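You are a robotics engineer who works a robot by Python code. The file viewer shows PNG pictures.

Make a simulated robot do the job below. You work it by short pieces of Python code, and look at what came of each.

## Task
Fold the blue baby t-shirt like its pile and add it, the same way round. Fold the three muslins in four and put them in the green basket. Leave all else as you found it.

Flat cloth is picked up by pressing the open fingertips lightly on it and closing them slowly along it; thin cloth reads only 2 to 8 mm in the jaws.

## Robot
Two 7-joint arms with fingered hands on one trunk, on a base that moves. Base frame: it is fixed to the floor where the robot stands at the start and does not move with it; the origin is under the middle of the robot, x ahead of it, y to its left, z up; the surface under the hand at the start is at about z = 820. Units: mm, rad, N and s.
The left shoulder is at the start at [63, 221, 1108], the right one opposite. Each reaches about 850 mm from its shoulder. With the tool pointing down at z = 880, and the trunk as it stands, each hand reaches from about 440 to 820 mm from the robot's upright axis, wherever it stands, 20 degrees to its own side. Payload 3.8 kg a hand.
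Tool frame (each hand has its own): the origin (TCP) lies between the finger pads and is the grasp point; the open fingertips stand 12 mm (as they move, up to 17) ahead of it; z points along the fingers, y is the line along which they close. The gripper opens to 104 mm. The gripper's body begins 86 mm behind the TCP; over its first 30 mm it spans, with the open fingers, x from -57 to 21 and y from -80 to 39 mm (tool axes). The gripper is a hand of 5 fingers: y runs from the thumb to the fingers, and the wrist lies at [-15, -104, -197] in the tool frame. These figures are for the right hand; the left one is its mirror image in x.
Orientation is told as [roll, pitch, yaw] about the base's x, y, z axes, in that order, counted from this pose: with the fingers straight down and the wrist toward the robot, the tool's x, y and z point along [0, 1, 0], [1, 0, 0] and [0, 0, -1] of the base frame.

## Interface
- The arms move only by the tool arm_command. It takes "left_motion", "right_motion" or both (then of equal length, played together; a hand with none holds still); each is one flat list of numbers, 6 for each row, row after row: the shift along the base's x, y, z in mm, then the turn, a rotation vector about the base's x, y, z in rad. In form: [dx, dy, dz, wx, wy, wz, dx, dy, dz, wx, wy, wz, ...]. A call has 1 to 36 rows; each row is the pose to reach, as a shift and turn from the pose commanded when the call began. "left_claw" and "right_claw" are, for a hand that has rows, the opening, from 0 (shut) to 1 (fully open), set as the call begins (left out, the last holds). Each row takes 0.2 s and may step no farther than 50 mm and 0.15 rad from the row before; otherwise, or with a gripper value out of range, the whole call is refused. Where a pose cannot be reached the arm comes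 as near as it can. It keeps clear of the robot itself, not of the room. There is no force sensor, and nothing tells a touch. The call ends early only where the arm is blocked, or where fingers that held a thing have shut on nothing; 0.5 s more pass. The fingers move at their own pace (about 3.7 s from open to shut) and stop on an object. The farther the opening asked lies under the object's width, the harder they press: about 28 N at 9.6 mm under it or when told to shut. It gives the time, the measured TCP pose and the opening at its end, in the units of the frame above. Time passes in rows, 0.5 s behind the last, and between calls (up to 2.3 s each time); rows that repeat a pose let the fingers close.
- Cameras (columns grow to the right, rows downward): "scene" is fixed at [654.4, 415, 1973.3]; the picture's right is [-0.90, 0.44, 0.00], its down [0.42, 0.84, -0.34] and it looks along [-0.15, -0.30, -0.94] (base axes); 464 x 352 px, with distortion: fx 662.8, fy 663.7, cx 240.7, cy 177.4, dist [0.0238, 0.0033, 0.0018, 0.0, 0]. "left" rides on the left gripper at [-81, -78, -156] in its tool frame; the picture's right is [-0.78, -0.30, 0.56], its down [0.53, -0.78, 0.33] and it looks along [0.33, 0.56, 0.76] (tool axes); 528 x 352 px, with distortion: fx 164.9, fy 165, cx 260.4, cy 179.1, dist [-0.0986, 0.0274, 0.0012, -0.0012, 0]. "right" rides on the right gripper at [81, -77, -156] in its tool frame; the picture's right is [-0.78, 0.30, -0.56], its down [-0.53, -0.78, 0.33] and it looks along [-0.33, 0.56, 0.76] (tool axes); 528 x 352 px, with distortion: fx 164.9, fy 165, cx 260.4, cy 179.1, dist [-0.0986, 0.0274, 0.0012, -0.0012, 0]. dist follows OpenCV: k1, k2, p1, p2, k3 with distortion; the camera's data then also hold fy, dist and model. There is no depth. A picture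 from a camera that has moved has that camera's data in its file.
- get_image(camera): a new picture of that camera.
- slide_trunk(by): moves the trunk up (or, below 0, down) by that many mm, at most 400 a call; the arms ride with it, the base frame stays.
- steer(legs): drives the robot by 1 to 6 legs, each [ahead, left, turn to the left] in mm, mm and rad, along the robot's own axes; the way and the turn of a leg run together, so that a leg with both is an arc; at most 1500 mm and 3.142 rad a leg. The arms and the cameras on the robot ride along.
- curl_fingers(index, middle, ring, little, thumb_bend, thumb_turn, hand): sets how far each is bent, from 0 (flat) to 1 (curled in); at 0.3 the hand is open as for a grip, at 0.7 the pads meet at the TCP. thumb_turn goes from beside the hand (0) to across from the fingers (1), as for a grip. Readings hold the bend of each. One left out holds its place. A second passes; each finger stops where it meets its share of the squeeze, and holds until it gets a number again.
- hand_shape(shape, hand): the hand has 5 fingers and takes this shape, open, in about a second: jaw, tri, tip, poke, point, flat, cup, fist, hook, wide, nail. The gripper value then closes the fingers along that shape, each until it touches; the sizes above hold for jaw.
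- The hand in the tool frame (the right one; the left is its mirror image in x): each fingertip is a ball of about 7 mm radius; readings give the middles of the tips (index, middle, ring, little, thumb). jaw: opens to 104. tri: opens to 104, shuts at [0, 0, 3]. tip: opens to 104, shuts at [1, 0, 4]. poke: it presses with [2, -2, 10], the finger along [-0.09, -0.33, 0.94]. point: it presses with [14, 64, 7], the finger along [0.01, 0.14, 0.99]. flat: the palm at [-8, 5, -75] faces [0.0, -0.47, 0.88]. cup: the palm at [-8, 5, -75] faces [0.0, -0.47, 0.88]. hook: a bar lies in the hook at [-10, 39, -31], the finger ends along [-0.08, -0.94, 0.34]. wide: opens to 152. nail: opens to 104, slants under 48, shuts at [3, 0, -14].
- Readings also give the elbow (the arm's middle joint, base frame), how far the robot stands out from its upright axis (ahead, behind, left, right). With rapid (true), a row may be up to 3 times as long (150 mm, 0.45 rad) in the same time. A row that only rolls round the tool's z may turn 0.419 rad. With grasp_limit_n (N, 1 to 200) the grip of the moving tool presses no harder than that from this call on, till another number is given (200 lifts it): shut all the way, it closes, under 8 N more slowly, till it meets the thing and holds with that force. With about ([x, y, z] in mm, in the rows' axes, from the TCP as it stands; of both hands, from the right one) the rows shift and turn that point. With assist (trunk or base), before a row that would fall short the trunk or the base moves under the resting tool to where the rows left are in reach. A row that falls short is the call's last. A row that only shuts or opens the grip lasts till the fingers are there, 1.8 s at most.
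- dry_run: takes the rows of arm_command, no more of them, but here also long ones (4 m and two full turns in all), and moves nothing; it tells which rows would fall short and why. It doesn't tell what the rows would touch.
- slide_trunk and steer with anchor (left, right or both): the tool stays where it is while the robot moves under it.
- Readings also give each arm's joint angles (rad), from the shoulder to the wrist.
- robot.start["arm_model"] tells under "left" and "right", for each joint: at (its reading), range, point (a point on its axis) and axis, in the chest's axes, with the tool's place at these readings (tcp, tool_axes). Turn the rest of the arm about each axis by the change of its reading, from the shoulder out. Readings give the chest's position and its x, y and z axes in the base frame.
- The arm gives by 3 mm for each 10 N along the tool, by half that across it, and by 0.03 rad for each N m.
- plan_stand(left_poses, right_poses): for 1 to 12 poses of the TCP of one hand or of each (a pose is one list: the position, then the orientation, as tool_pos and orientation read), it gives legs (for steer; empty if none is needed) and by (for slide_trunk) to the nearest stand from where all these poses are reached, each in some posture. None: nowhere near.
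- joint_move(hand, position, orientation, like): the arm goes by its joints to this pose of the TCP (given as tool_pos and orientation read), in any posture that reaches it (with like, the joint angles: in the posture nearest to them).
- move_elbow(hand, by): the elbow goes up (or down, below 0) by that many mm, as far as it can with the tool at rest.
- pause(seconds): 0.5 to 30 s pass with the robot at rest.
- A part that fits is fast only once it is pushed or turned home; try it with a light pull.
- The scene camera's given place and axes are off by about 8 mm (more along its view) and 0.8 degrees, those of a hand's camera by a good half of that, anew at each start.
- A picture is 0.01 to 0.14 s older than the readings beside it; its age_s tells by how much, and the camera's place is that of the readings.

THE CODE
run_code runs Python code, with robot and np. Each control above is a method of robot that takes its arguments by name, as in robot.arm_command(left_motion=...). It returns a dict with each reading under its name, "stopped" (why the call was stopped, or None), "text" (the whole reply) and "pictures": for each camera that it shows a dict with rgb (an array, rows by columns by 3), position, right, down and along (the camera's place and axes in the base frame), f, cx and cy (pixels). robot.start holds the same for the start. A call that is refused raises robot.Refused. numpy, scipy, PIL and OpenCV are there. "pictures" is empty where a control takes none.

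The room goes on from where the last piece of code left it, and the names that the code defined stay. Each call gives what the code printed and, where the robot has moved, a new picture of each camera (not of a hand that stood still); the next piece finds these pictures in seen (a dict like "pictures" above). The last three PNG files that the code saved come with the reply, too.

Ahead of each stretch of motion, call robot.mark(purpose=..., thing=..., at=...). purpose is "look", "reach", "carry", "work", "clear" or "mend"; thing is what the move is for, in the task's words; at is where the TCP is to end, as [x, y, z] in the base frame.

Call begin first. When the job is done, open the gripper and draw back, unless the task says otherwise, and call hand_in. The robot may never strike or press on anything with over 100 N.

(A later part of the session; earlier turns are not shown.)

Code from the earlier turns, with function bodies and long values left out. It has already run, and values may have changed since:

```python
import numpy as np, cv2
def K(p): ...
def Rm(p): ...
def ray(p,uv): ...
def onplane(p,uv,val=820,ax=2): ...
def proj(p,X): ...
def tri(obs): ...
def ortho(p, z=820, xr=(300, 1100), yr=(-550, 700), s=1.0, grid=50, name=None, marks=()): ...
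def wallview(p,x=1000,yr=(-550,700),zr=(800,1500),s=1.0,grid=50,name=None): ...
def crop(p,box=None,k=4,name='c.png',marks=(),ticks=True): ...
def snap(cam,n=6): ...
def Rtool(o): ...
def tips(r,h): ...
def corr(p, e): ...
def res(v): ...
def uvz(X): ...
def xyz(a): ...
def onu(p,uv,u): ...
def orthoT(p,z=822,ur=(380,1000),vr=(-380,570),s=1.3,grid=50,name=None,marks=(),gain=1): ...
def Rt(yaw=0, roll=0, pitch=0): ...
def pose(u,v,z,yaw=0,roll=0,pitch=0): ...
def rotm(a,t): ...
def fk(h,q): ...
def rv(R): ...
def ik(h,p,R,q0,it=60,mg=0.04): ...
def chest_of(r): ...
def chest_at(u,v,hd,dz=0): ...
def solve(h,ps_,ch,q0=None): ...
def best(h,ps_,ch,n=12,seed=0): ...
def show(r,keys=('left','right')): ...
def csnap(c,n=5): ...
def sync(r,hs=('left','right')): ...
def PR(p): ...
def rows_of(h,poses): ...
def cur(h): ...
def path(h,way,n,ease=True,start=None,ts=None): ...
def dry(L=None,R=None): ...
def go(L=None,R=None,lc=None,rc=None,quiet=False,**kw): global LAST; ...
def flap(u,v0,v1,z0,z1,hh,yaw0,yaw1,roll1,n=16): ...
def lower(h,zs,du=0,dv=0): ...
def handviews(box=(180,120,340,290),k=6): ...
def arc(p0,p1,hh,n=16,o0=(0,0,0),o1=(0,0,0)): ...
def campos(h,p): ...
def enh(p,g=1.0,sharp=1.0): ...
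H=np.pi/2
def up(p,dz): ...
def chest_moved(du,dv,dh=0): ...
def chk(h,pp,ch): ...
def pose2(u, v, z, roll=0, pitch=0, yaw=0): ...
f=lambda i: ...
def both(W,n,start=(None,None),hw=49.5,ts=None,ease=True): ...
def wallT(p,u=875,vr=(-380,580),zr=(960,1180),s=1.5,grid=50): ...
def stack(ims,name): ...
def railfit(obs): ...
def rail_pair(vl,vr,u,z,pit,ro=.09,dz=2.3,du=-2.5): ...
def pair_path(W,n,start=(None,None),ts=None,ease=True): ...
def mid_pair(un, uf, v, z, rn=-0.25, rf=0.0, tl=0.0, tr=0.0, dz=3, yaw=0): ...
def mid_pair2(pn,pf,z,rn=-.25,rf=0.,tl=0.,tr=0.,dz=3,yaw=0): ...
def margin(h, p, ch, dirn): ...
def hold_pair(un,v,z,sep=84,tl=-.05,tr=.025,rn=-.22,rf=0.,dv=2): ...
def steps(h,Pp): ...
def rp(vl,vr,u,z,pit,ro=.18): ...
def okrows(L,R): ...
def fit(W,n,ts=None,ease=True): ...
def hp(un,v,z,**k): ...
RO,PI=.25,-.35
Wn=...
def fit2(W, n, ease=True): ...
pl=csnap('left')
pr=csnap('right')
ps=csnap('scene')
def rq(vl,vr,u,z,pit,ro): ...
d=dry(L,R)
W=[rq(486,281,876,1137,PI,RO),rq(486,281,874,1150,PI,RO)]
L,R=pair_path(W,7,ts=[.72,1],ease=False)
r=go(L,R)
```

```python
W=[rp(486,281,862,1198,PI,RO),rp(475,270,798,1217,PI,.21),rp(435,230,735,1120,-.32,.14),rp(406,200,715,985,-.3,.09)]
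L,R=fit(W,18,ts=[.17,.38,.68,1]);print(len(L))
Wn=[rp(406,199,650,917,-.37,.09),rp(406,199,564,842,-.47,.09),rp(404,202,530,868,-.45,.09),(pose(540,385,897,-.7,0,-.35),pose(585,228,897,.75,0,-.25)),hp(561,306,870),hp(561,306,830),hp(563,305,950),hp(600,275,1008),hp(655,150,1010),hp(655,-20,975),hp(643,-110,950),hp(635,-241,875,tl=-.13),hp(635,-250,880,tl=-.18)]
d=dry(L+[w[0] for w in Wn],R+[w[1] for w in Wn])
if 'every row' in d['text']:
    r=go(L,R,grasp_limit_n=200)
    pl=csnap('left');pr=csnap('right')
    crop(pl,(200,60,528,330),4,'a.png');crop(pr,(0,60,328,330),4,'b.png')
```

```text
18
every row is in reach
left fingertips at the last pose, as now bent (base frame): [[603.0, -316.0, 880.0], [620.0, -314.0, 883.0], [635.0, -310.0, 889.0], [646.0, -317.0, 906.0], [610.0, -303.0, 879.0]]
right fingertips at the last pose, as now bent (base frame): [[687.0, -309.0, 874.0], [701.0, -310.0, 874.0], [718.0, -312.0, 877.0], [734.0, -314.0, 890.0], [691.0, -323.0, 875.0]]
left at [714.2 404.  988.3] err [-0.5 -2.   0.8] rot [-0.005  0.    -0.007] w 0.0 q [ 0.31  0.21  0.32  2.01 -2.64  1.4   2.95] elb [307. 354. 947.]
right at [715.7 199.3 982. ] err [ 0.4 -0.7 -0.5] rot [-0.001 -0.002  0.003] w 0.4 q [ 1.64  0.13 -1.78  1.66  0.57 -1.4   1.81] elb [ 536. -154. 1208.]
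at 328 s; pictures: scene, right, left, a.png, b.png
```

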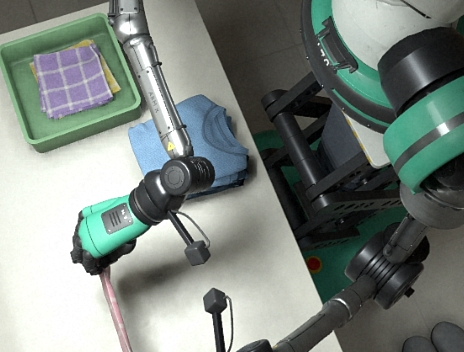

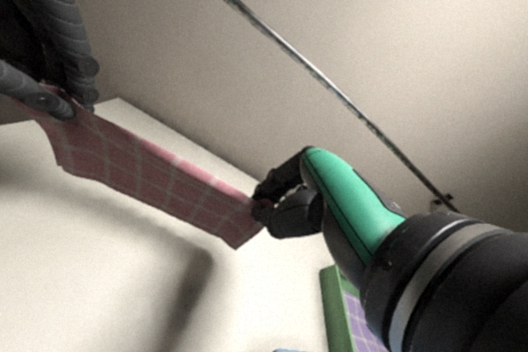

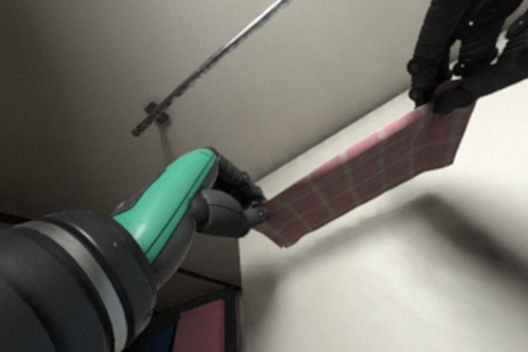

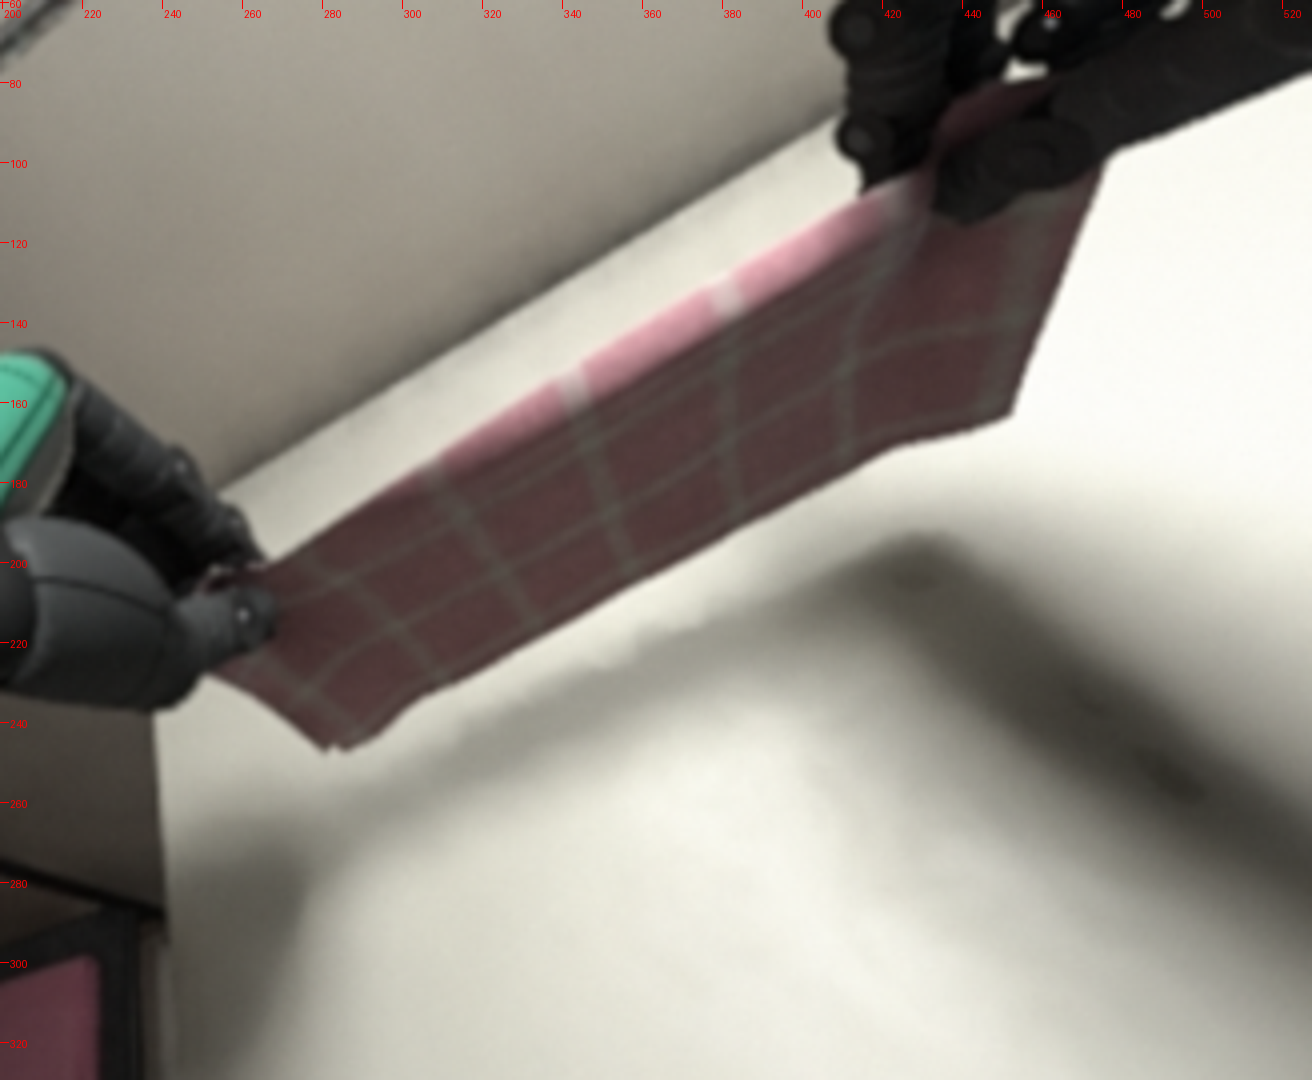

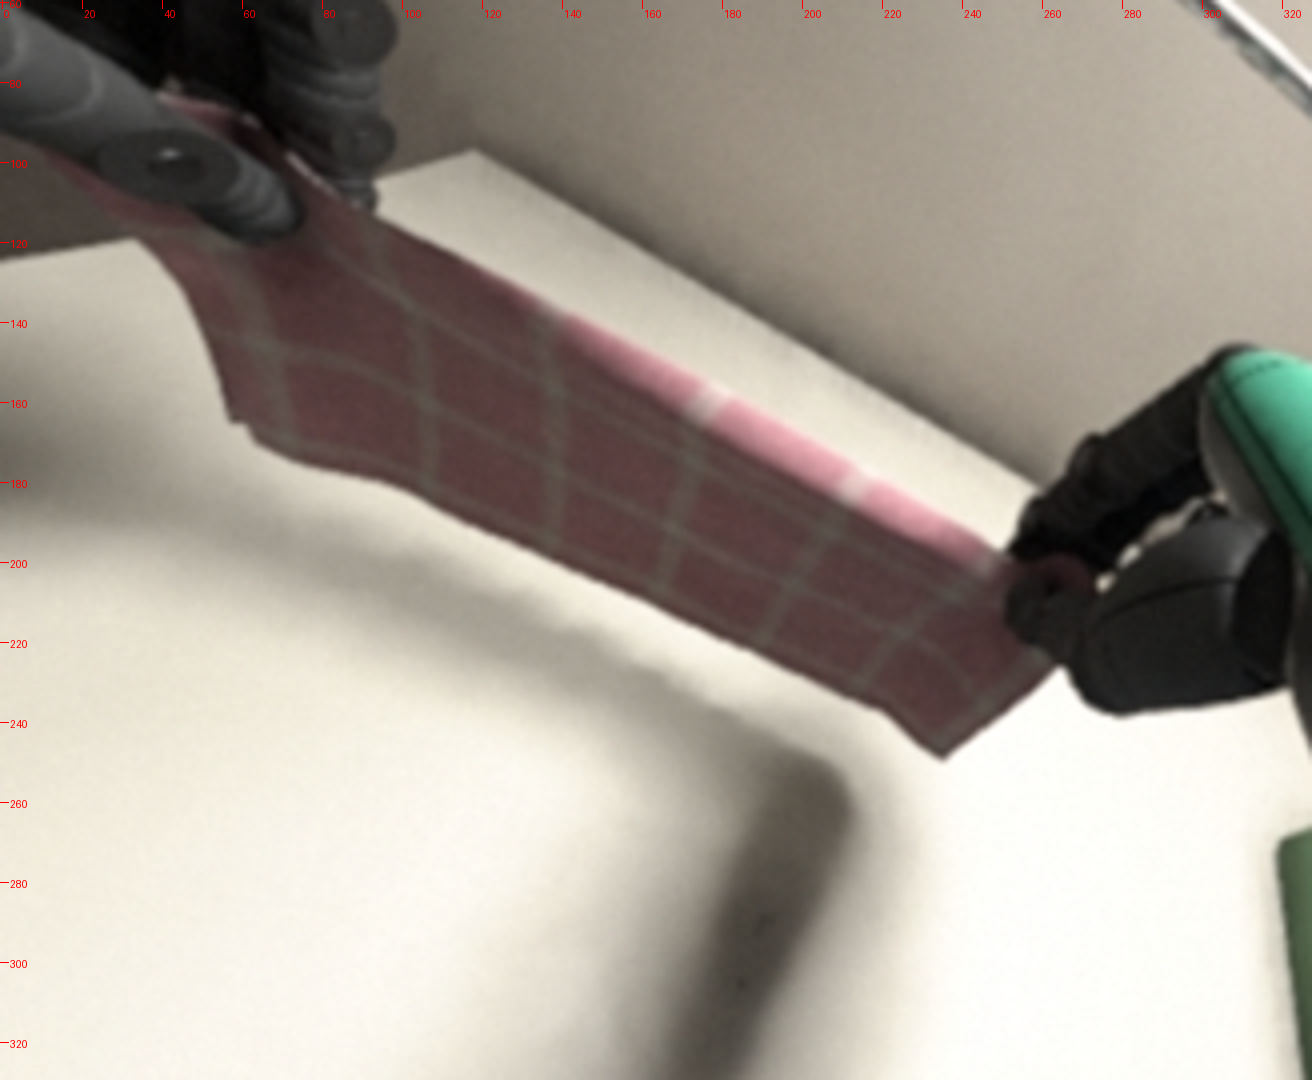

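```python
Wl=[rp(406,200,702,940,-.32,.09),rp(406,199,650,913,-.37,.09),rp(406,199,602,871,-.43,.09),rp(406,199,564,842,-.47,.09)]
L,R=pair_path(Wl,14,ts=[.25,.5,.76,1])
d=dry(L,R)
if 'every row' in d['text']:
    r=go(L,R)
    pl=csnap('left');pr=csnap('right');ps=csnap('scene')
    orthoT(ps,824,(500,760),(120,480),s=3,grid=25,name='a.png')
    orthoT(pl,826,(500,760),(120,480),s=3,grid=25,name='b.png',gain=1.1)
    orthoT(pr,822,(500,760),(120,480),s=3,grid=25,name='c.png',gain=1.1)
```

```text
every row is in reach
left fingertips at the last pose, as now bent (base frame): [[606.0, 345.0, 844.0], [601.0, 361.0, 841.0], [600.0, 378.0, 843.0], [603.0, 394.0, 855.0], [594.0, 350.0, 840.0]]
right fingertips at the last pose, as now bent (base frame): [[588.0, 152.0, 840.0], [586.0, 135.0, 839.0], [578.0, 119.0, 839.0], [576.0, 103.0, 849.0], [578.0, 146.0, 837.0]]
left at [563.2 405.  845.7] err [-0.5 -1.   1.2] rot [ 0.004  0.004 -0.   ] w 0.0 q [-0.55  0.18  0.43  2.21 -2.2   0.66  2.61] elb [ 70. 333. 968.]
right at [563.9 198.5 839.2] err [-0.4 -0.5 -0.3] rot [-0.003 -0.001  0.004] w 0.4 q [ 1.23 -0.02 -2.05  1.78  0.03 -1.76  2.13] elb [ 502. -117. 1085.]
at 331 s; pictures: scene, right, left, a.png, b.png, c.png
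```

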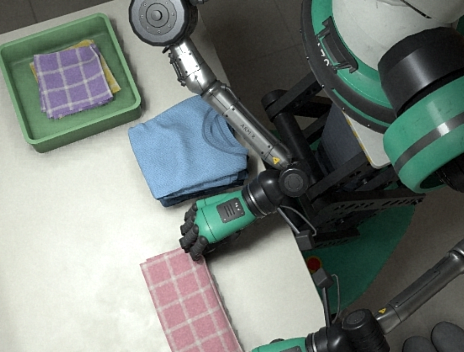

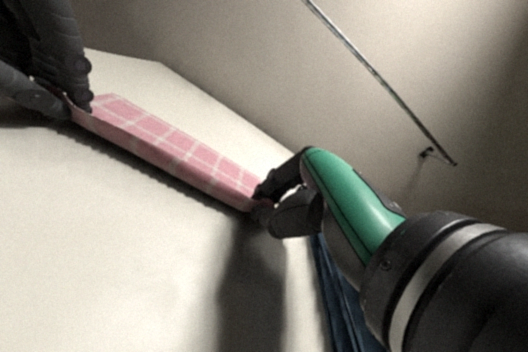

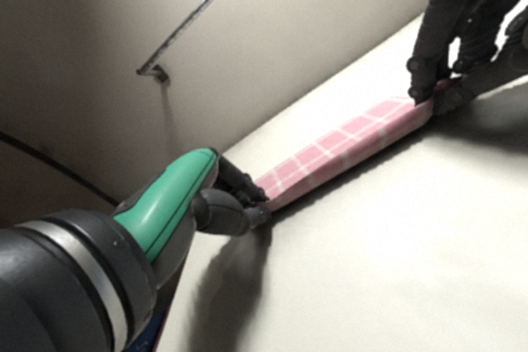

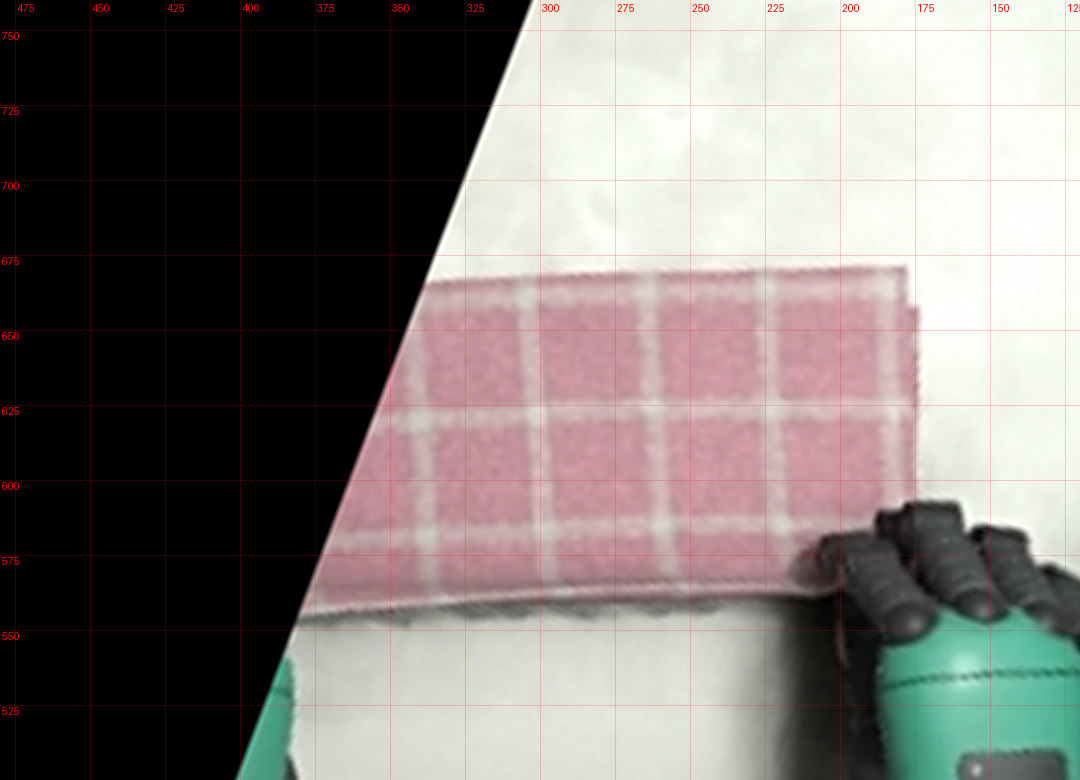

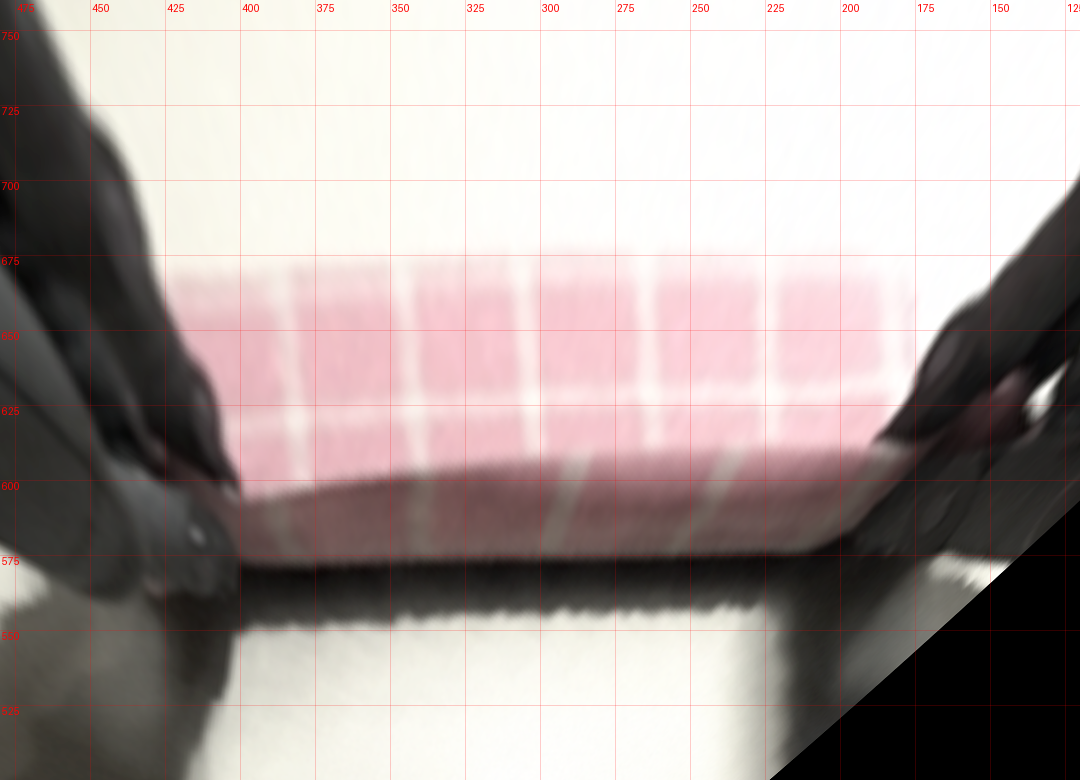

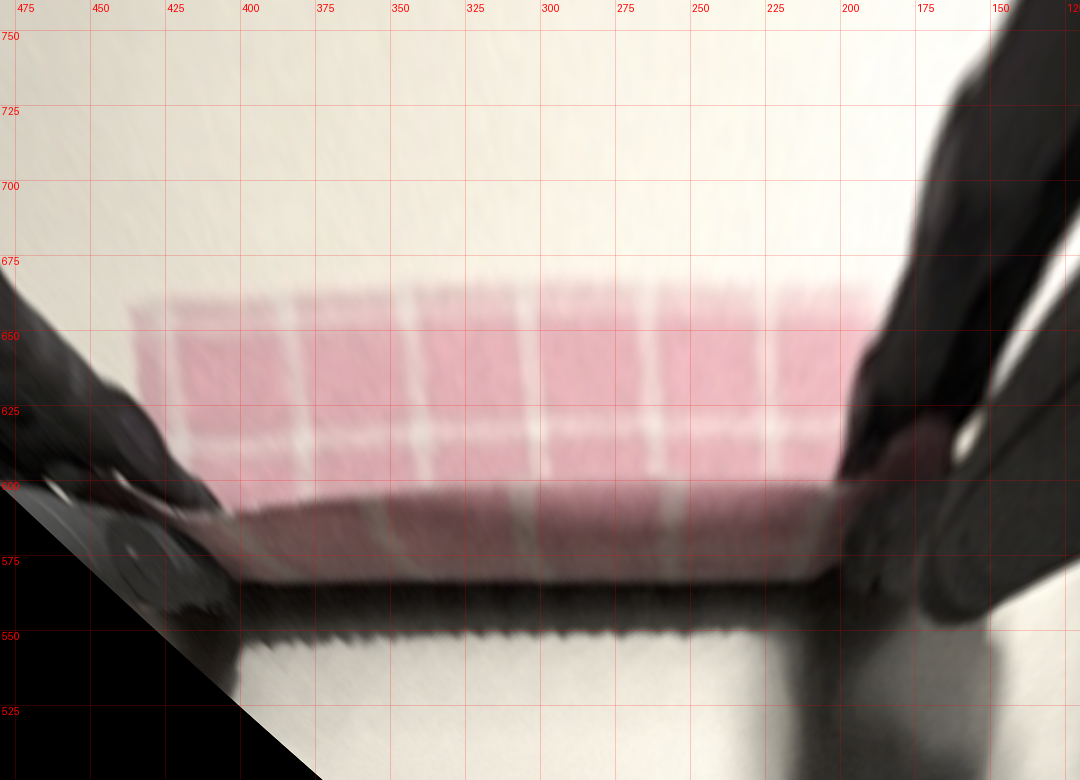

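```python
W=[rp(406,199,560,842,-.47,.09),rp(406,200,541,847,-.47,.09),rp(404,203,529,868,-.45,.09)]
robot.mark(purpose='clear',thing='pink muslin',at=[float(x) for x in W[-1][1][:3]])
L,R=pair_path(W,7,ts=[.33,.72,1],ease=False)
W2=[(pose(538,385,897,-.7,0,-.35),pose(583,228,897,.75,0,-.25)),mid_pair2((557,305),(638,308),868,rn=-.22),hp(557,306,830)]
L2,R2=pair_path(W2,20,start=(L[-1],R[-1]))
d=dry(L+L2,R+R2)
if 'every row' in d['text']:
    r=go(L,R,lc=.3,rc=.3)
    ps=csnap('scene');pl=csnap('left');pr=csnap('right')
    orthoT(ps,824,(500,760),(120,480),s=3,grid=25,name='a.png')
    orthoT(pl,826,(500,760),(120,480),s=3,grid=25,name='b.png')
    orthoT(pr,822,(500,760),(120,480),s=3,grid=25,name='c.png')
```

```text
every row is in reach
left fingertips at the last pose, as now bent (base frame): [[575.0, 246.0, 827.0], [594.0, 252.0, 832.0], [608.0, 252.0, 840.0], [620.0, 246.0, 855.0], [580.0, 258.0, 830.0]]
right fingertips at the last pose, as now bent (base frame): [[658.0, 253.0, 823.0], [675.0, 250.0, 824.0], [691.0, 243.0, 829.0], [706.0, 245.0, 840.0], [664.0, 242.0, 826.0]]
left at [528.3 402.9 871.2] err [-0.4 -1.1  0.7] rot [ 0.001 -0.002 -0.002] w 31.7 q [-0.7   0.22  0.49  2.34 -2.16  0.65  2.68] elb [ 34. 343. 996.]
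right at [529.8 202.1 864.5] err [ 0.5 -0.9 -1. ] rot [-0.003  0.     0.005] w 32.0 q [ 1.18 -0.02 -1.98  1.88  0.   -1.88  2.05] elb [ 495. -117. 1073.]
at 334 s; pictures: scene, right, left, a.png, b.png, c.png
```

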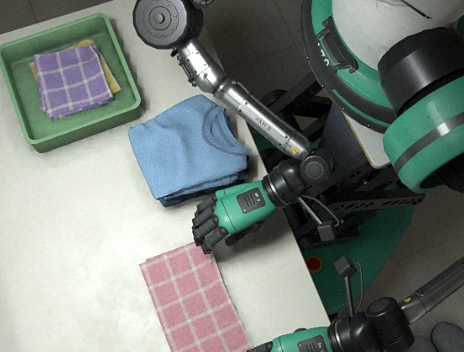

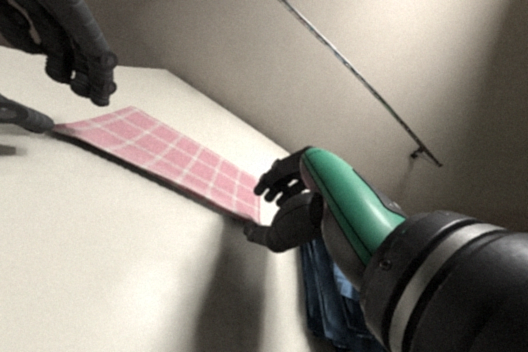

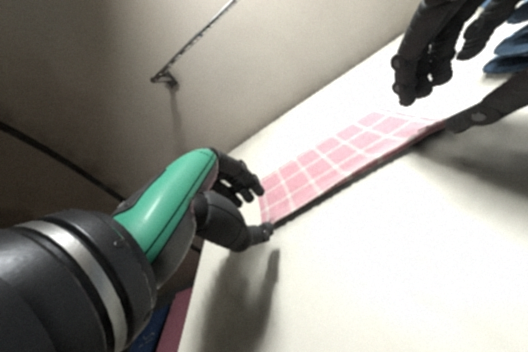

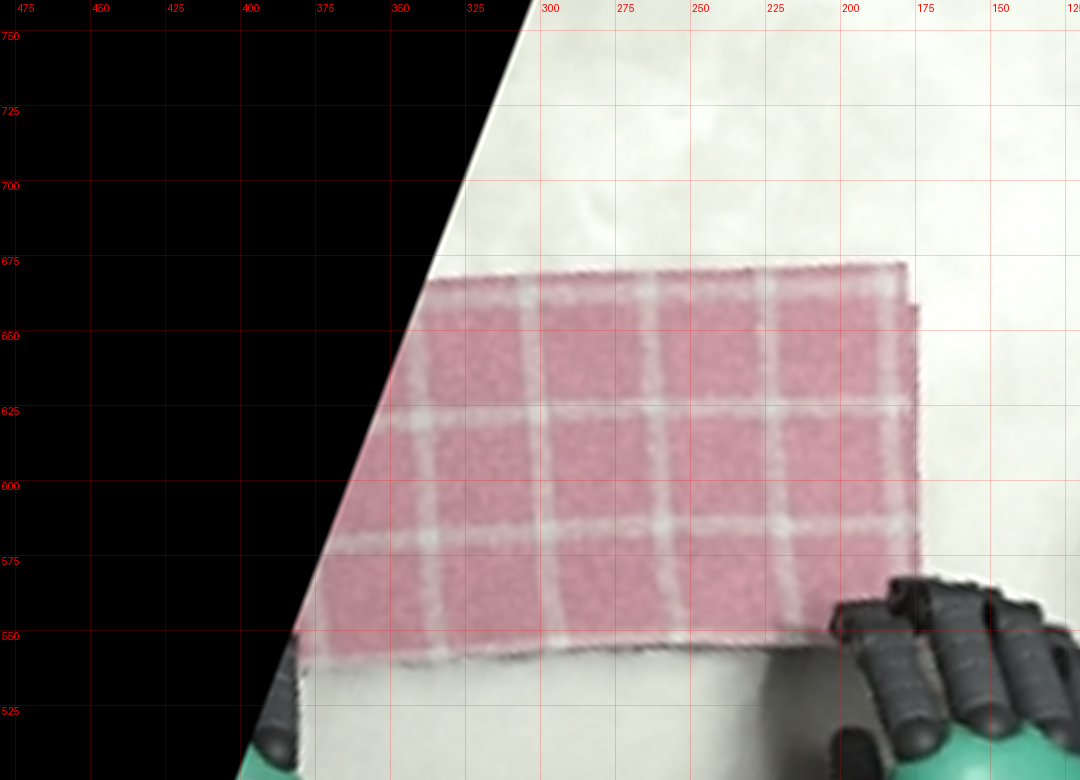

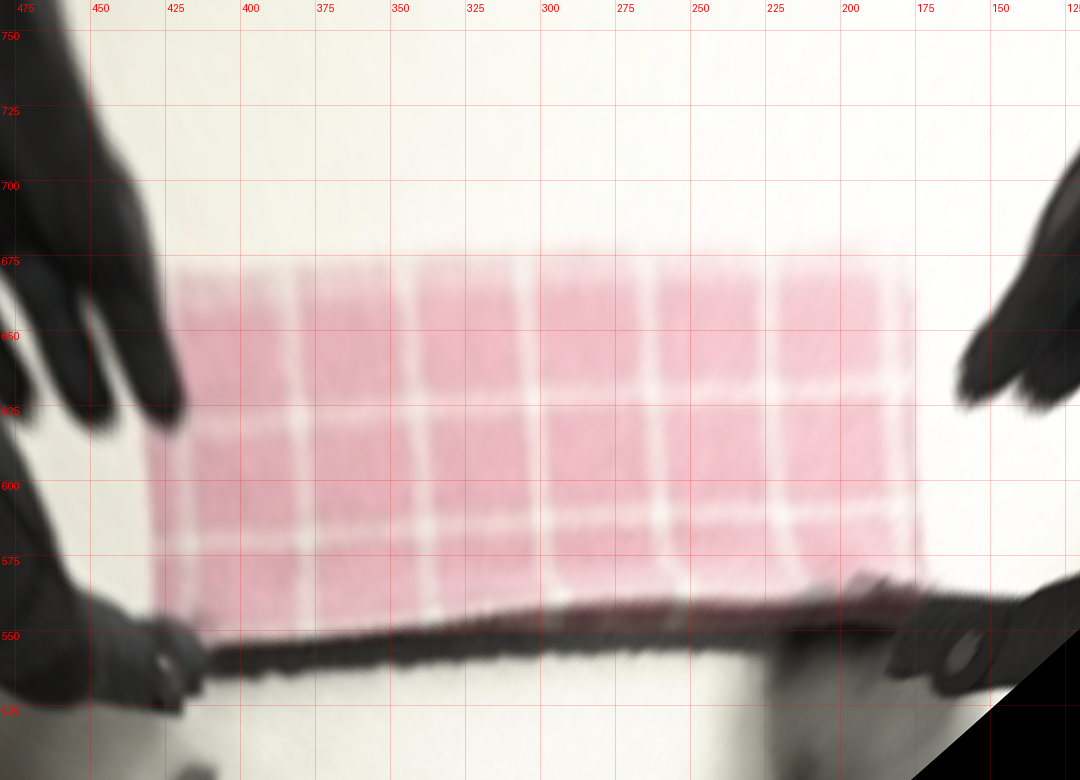

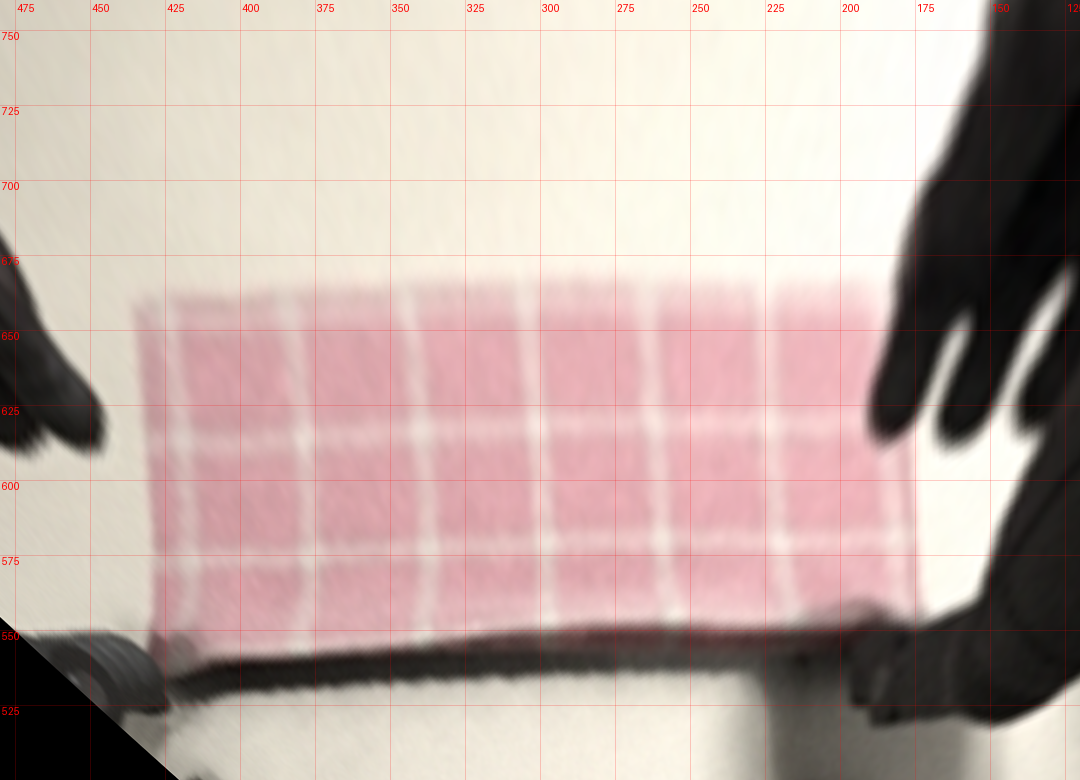

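```python
P_=(pose(561,307,833.5,-H,-.05,-.22),pose(642,309,826.5,H,.025,0))
robot.mark(purpose='reach',thing='pink muslin',at=[float(x) for x in P_[1][:3]])
W2=[(pose(540,385,897,-.7,0,-.35),pose(585,228,897,.75,0,-.25)),(pose(560,313,878,-1.52,-.05,-.23),pose(643,303,874,1.52,.025,-.02)),(pose(561,307,853,-H,-.05,-.22),pose(642,309,847,H,.025,0)),P_]
L,R=fit(W2,20,ts=[.36,.76,.89,1]);print(len(L))
Wn=[hp(563,305,950),hp(600,275,1008),hp(655,150,1010),hp(655,-20,975),hp(643,-110,950),hp(635,-241,875,tl=-.13),hp(635,-250,880,tl=-.18)]
d=dry(L+[w[0] for w in Wn],R+[w[1] for w in Wn])
if 'every row' in d['text']:
    r=go(L,R)
    print(uvz(tips(r,'left')).round(1)); print(uvz(tips(r,'right')).round(1))
    o=handviews()
```

```text
23
every row is in reach
left fingertips at the last pose, as now bent (base frame): [[602.0, -332.0, 882.0], [618.0, -333.0, 886.0], [633.0, -333.0, 892.0], [646.0, -333.0, 909.0], [612.0, -286.0, 876.0]]
right fingertips at the last pose, as now bent (base frame): [[687.0, -292.0, 874.0], [704.0, -294.0, 874.0], [720.0, -295.0, 878.0], [736.0, -295.0, 890.0], [689.0, -339.0, 873.0]]
left at [559.7 305.5 837.6] err [-1.3 -1.5  4.1] rot [ 0.003 -0.002 -0.002] w 32.0 q [-0.    0.99 -0.2   1.97 -1.6   1.16  1.74] elb [ 219.  518. 1048.]
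right at [641.5 308.7 830.3] err [-0.5 -0.3  3.8] rot [ 0.001 -0.002 -0.001] w 32.6 q [ 1.26 -0.14 -1.63  0.91  1.65 -0.75 -0.62] elb [ 502.  -79. 1108.]
[[554.9 282.7 832.9]
 [570.7 282.3 836.9]
 [585.7 283.2 843.3]
 [599.4 281.6 859.8]
 [561.5 328.9 833.4]]
[[635.5 331.6 826.8]
 [652.3 331.5 826.5]
 [668.7 331.3 830.2]
 [684.3 333.1 842.4]
 [641.5 285.  826.3]]
at 339 s; pictures: scene, right, left, a.png, b.png
```

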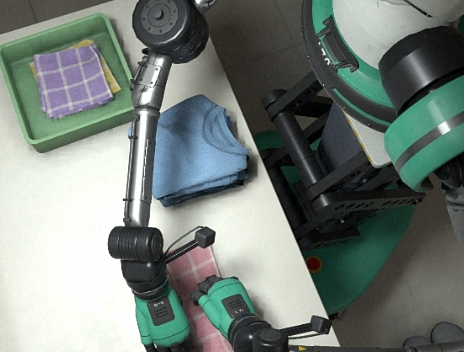

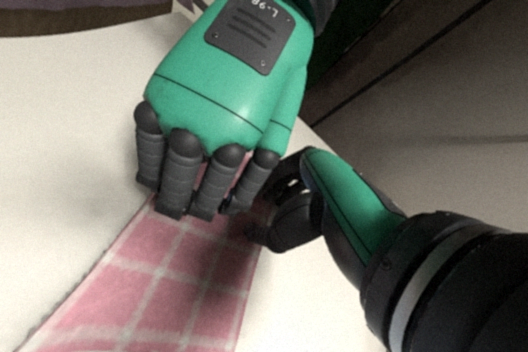

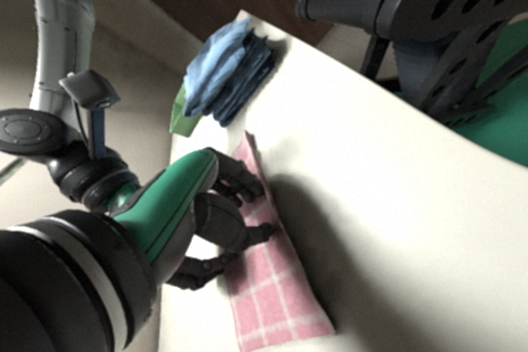

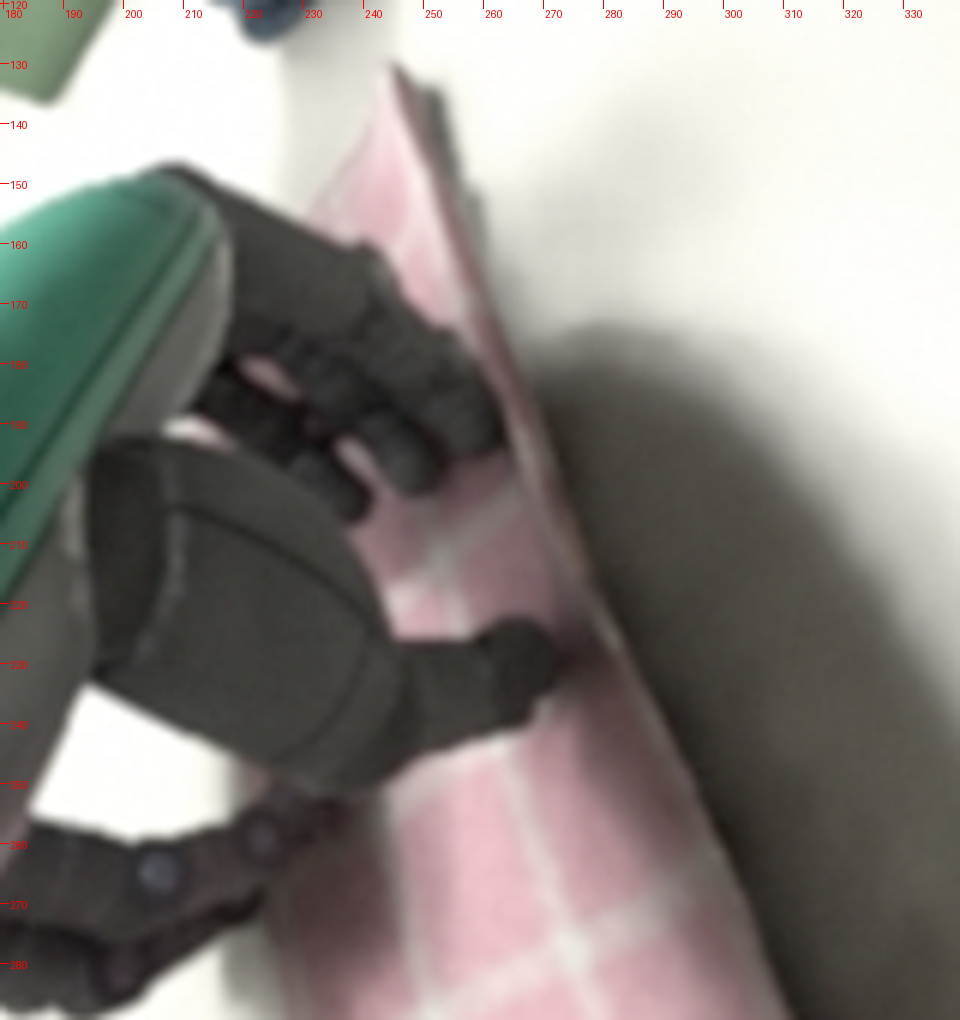

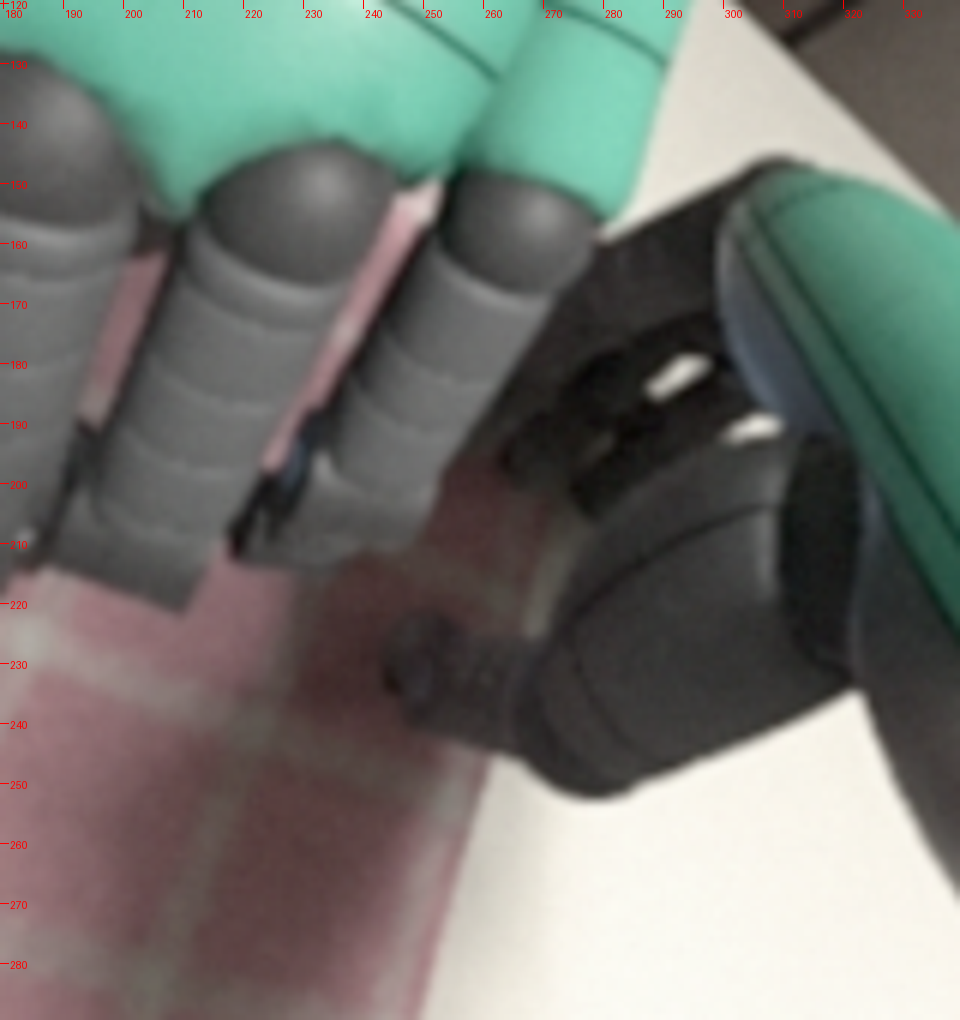

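```python
r=go([cur('left')],[cur('right')],lc=0,rc=0)
print(uvz(tips(r,'left')).round(1)); print(uvz(tips(r,'right')).round(1))
robot.mark(purpose='work',thing='pink muslin',at=[float(x) for x in xyz([643,308,1000])])
def hp(un,v,z,**k): return hold_pair(un,v,z,sep=82,dv=1,**k)
L,R=pair_path([hp(561,308,882)],6)
r=go(L,R)
pl=csnap('left');pr=csnap('right')
for p,n,b in ((pl,'a.png',(160,90,400,352)),(pr,'b.png',(40,110,330,352))):
    q=dict(p);q['rgb']=(255*(p['rgb']/255.)**.7).astype(np.uint8);crop(q,b,4,n)
```

```text
left at [561.  305.4 837.6] err [ 0.  -1.6  4.1] rot [-0.001 -0.003 -0.002] w 0.0 q [ 0.    0.99 -0.2   1.96 -1.59  1.16  1.74] elb [ 219.  518. 1048.]
right at [641.5 309.5 829.8] err [-0.5  0.5  3.3] rot [ 0.004 -0.002  0.001] w 0.0 q [ 1.26 -0.14 -1.63  0.91  1.65 -0.74 -0.62] elb [ 502.  -79. 1107.]
[[559.  296.7 833.8]
 [575.7 299.3 835.7]
 [587.2 305.4 842.1]
 [600.  303.3 858.5]
 [563.7 311.3 835.2]]
[[633.  312.7 826.2]
 [649.8 313.5 826.5]
 [668.6 309.6 830.2]
 [684.3 310.2 842. ]
 [642.3 302.6 826.2]]
left at [561.5 305.7 885.8] err [ 0.5 -1.3  0.8] rot [ 0.002 -0.002 -0.004] w 0.0 q [ 0.02  1.05 -0.13  2.05 -1.53  1.2   1.83] elb [ 223.  530. 1066.]
right at [641.6 309.5 878. ] err [-1.4  0.5 -1. ] rot [ 0.003 -0.     0.001] w 0.0 q [ 1.34 -0.09 -1.6   1.03  1.62 -0.81 -0.52] elb [ 514.  -92. 1129.]
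at 343 s; pictures: scene, right, left, a.png, b.png
```

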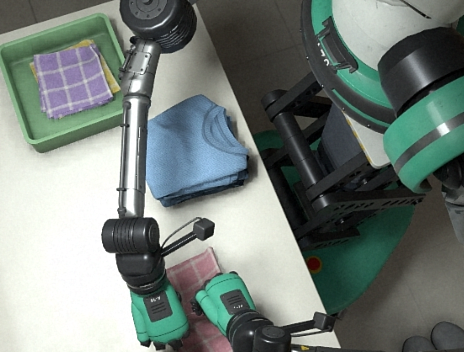

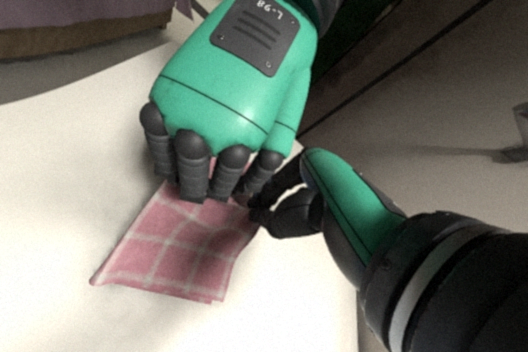

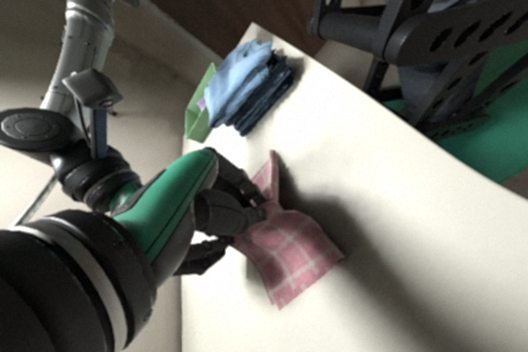

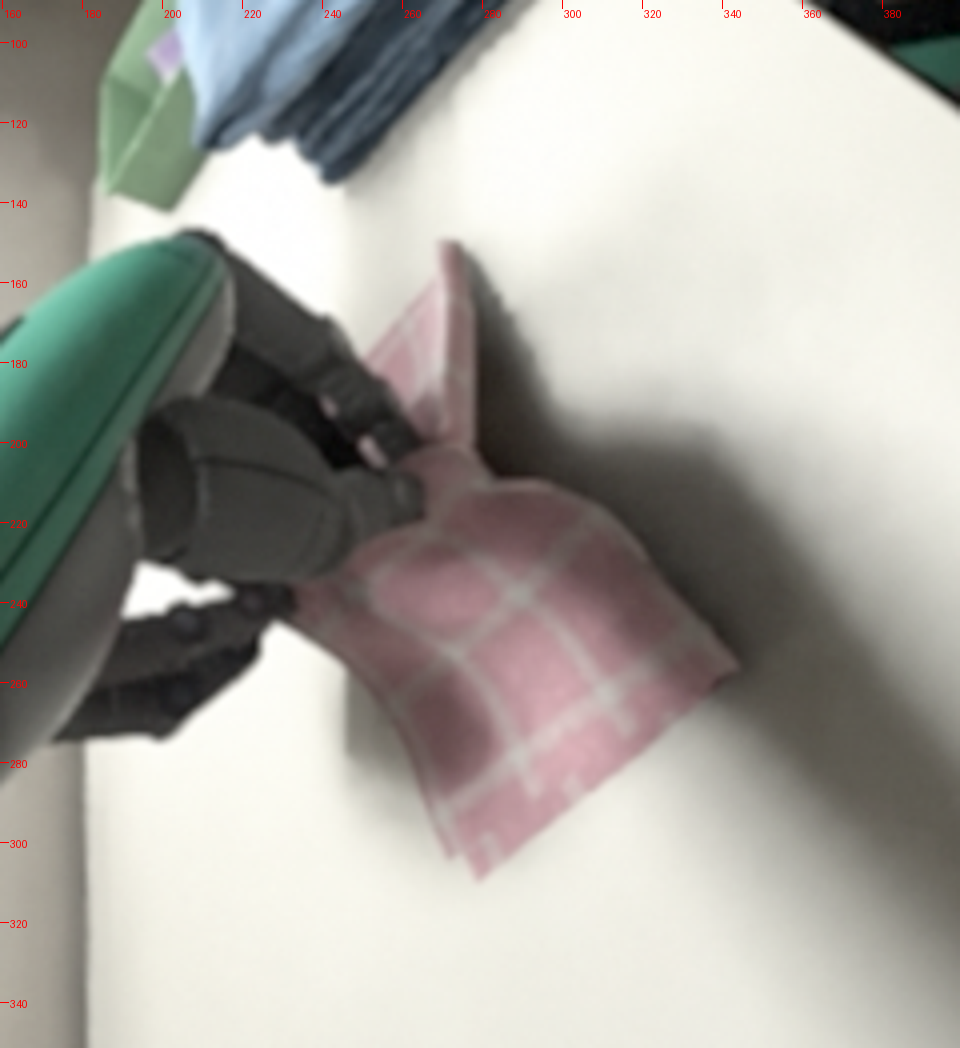

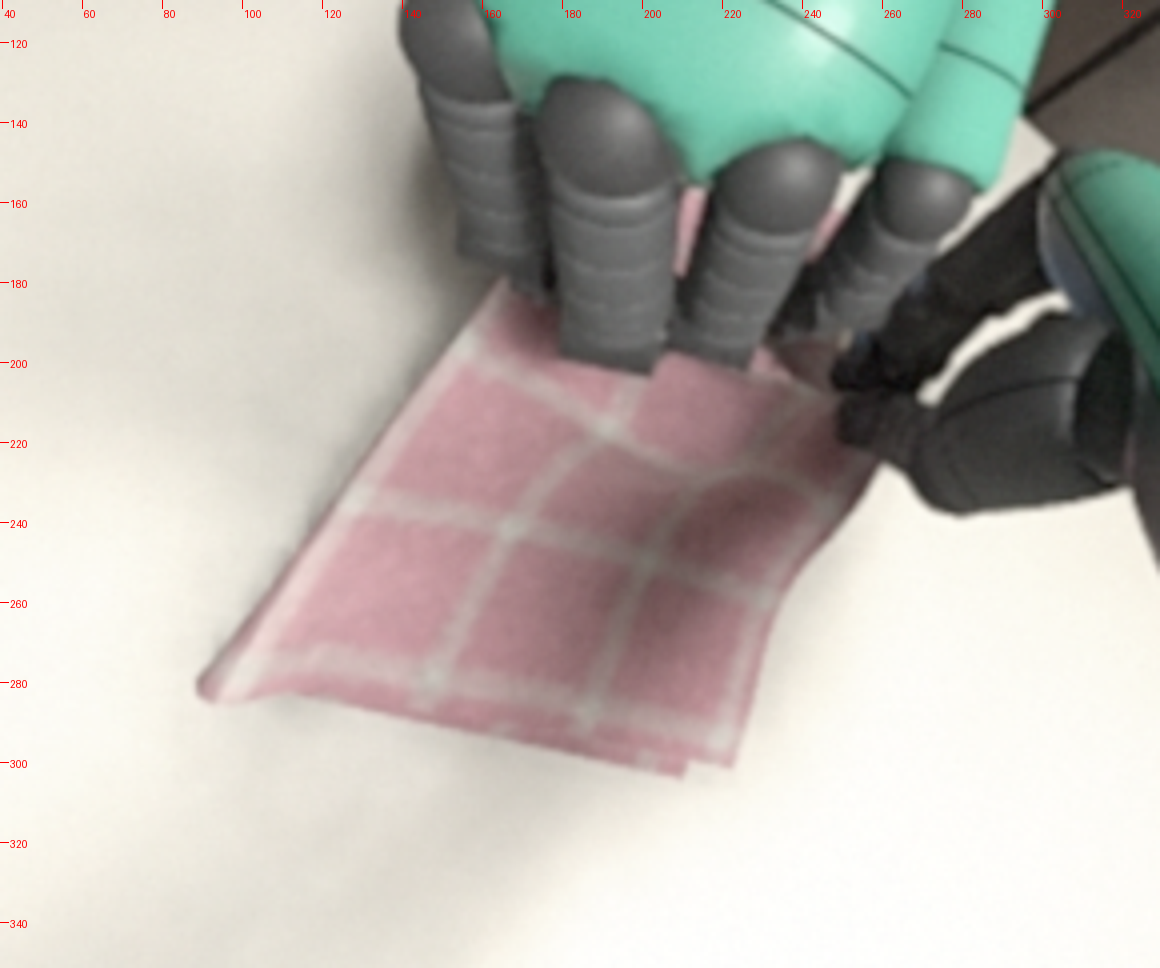

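```python
robot.mark(purpose='carry',thing='pink muslin',at=[float(x) for x in xyz([717,-236,872])])
Wc=[hp(563,307,950),hp(600,275,1003),hp(655,160,1010),hp(662,30,990)]
L,R=fit(Wc,17,ts=[.25,.47,.74,1]);print(len(L))
d=dry(L,R)
if 'every row' in d['text']:
    r=go(L,R)
    pl=csnap('left');pr=csnap('right');ps=csnap('scene')
    for p,n,b in ((pl,'a.png',(160,90,400,352)),(pr,'b.png',(40,110,330,352))):
        q=dict(p);q['rgb']=(255*(p['rgb']/255.)**.7).astype(np.uint8);crop(q,b,4,n)
    crop(ps,(0,90,180,240),6,'c.png')
```

```text
17
every row is in reach
left fingertips at the last pose, as now bent (base frame): [[658.0, -43.0, 989.0], [674.0, -39.0, 993.0], [688.0, -36.0, 998.0], [700.0, -38.0, 1015.0], [664.0, -29.0, 991.0]]
right fingertips at the last pose, as now bent (base frame): [[737.0, -35.0, 983.0], [752.0, -36.0, 983.0], [770.0, -41.0, 987.0], [786.0, -42.0, 999.0], [743.0, -45.0, 984.0]]
left at [662.7  28.1 993.5] err [ 0.7 -0.9  0.5] rot [ 0.007 -0.003 -0.   ] w 0.0 q [ 0.95  0.35 -0.84  1.77 -1.97  1.37  2.48] elb [ 441.  371. 1049.]
right at [743.   30.5 985.9] err [-1.  -0.5 -1.1] rot [ 0.004 -0.     0.001] w 0.0 q [ 1.44  0.6  -1.36  1.34  1.89 -1.16 -0.88] elb [ 505. -289. 1169.]
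at 348 s; pictures: scene, right, left, a.png, b.png, c.png
```

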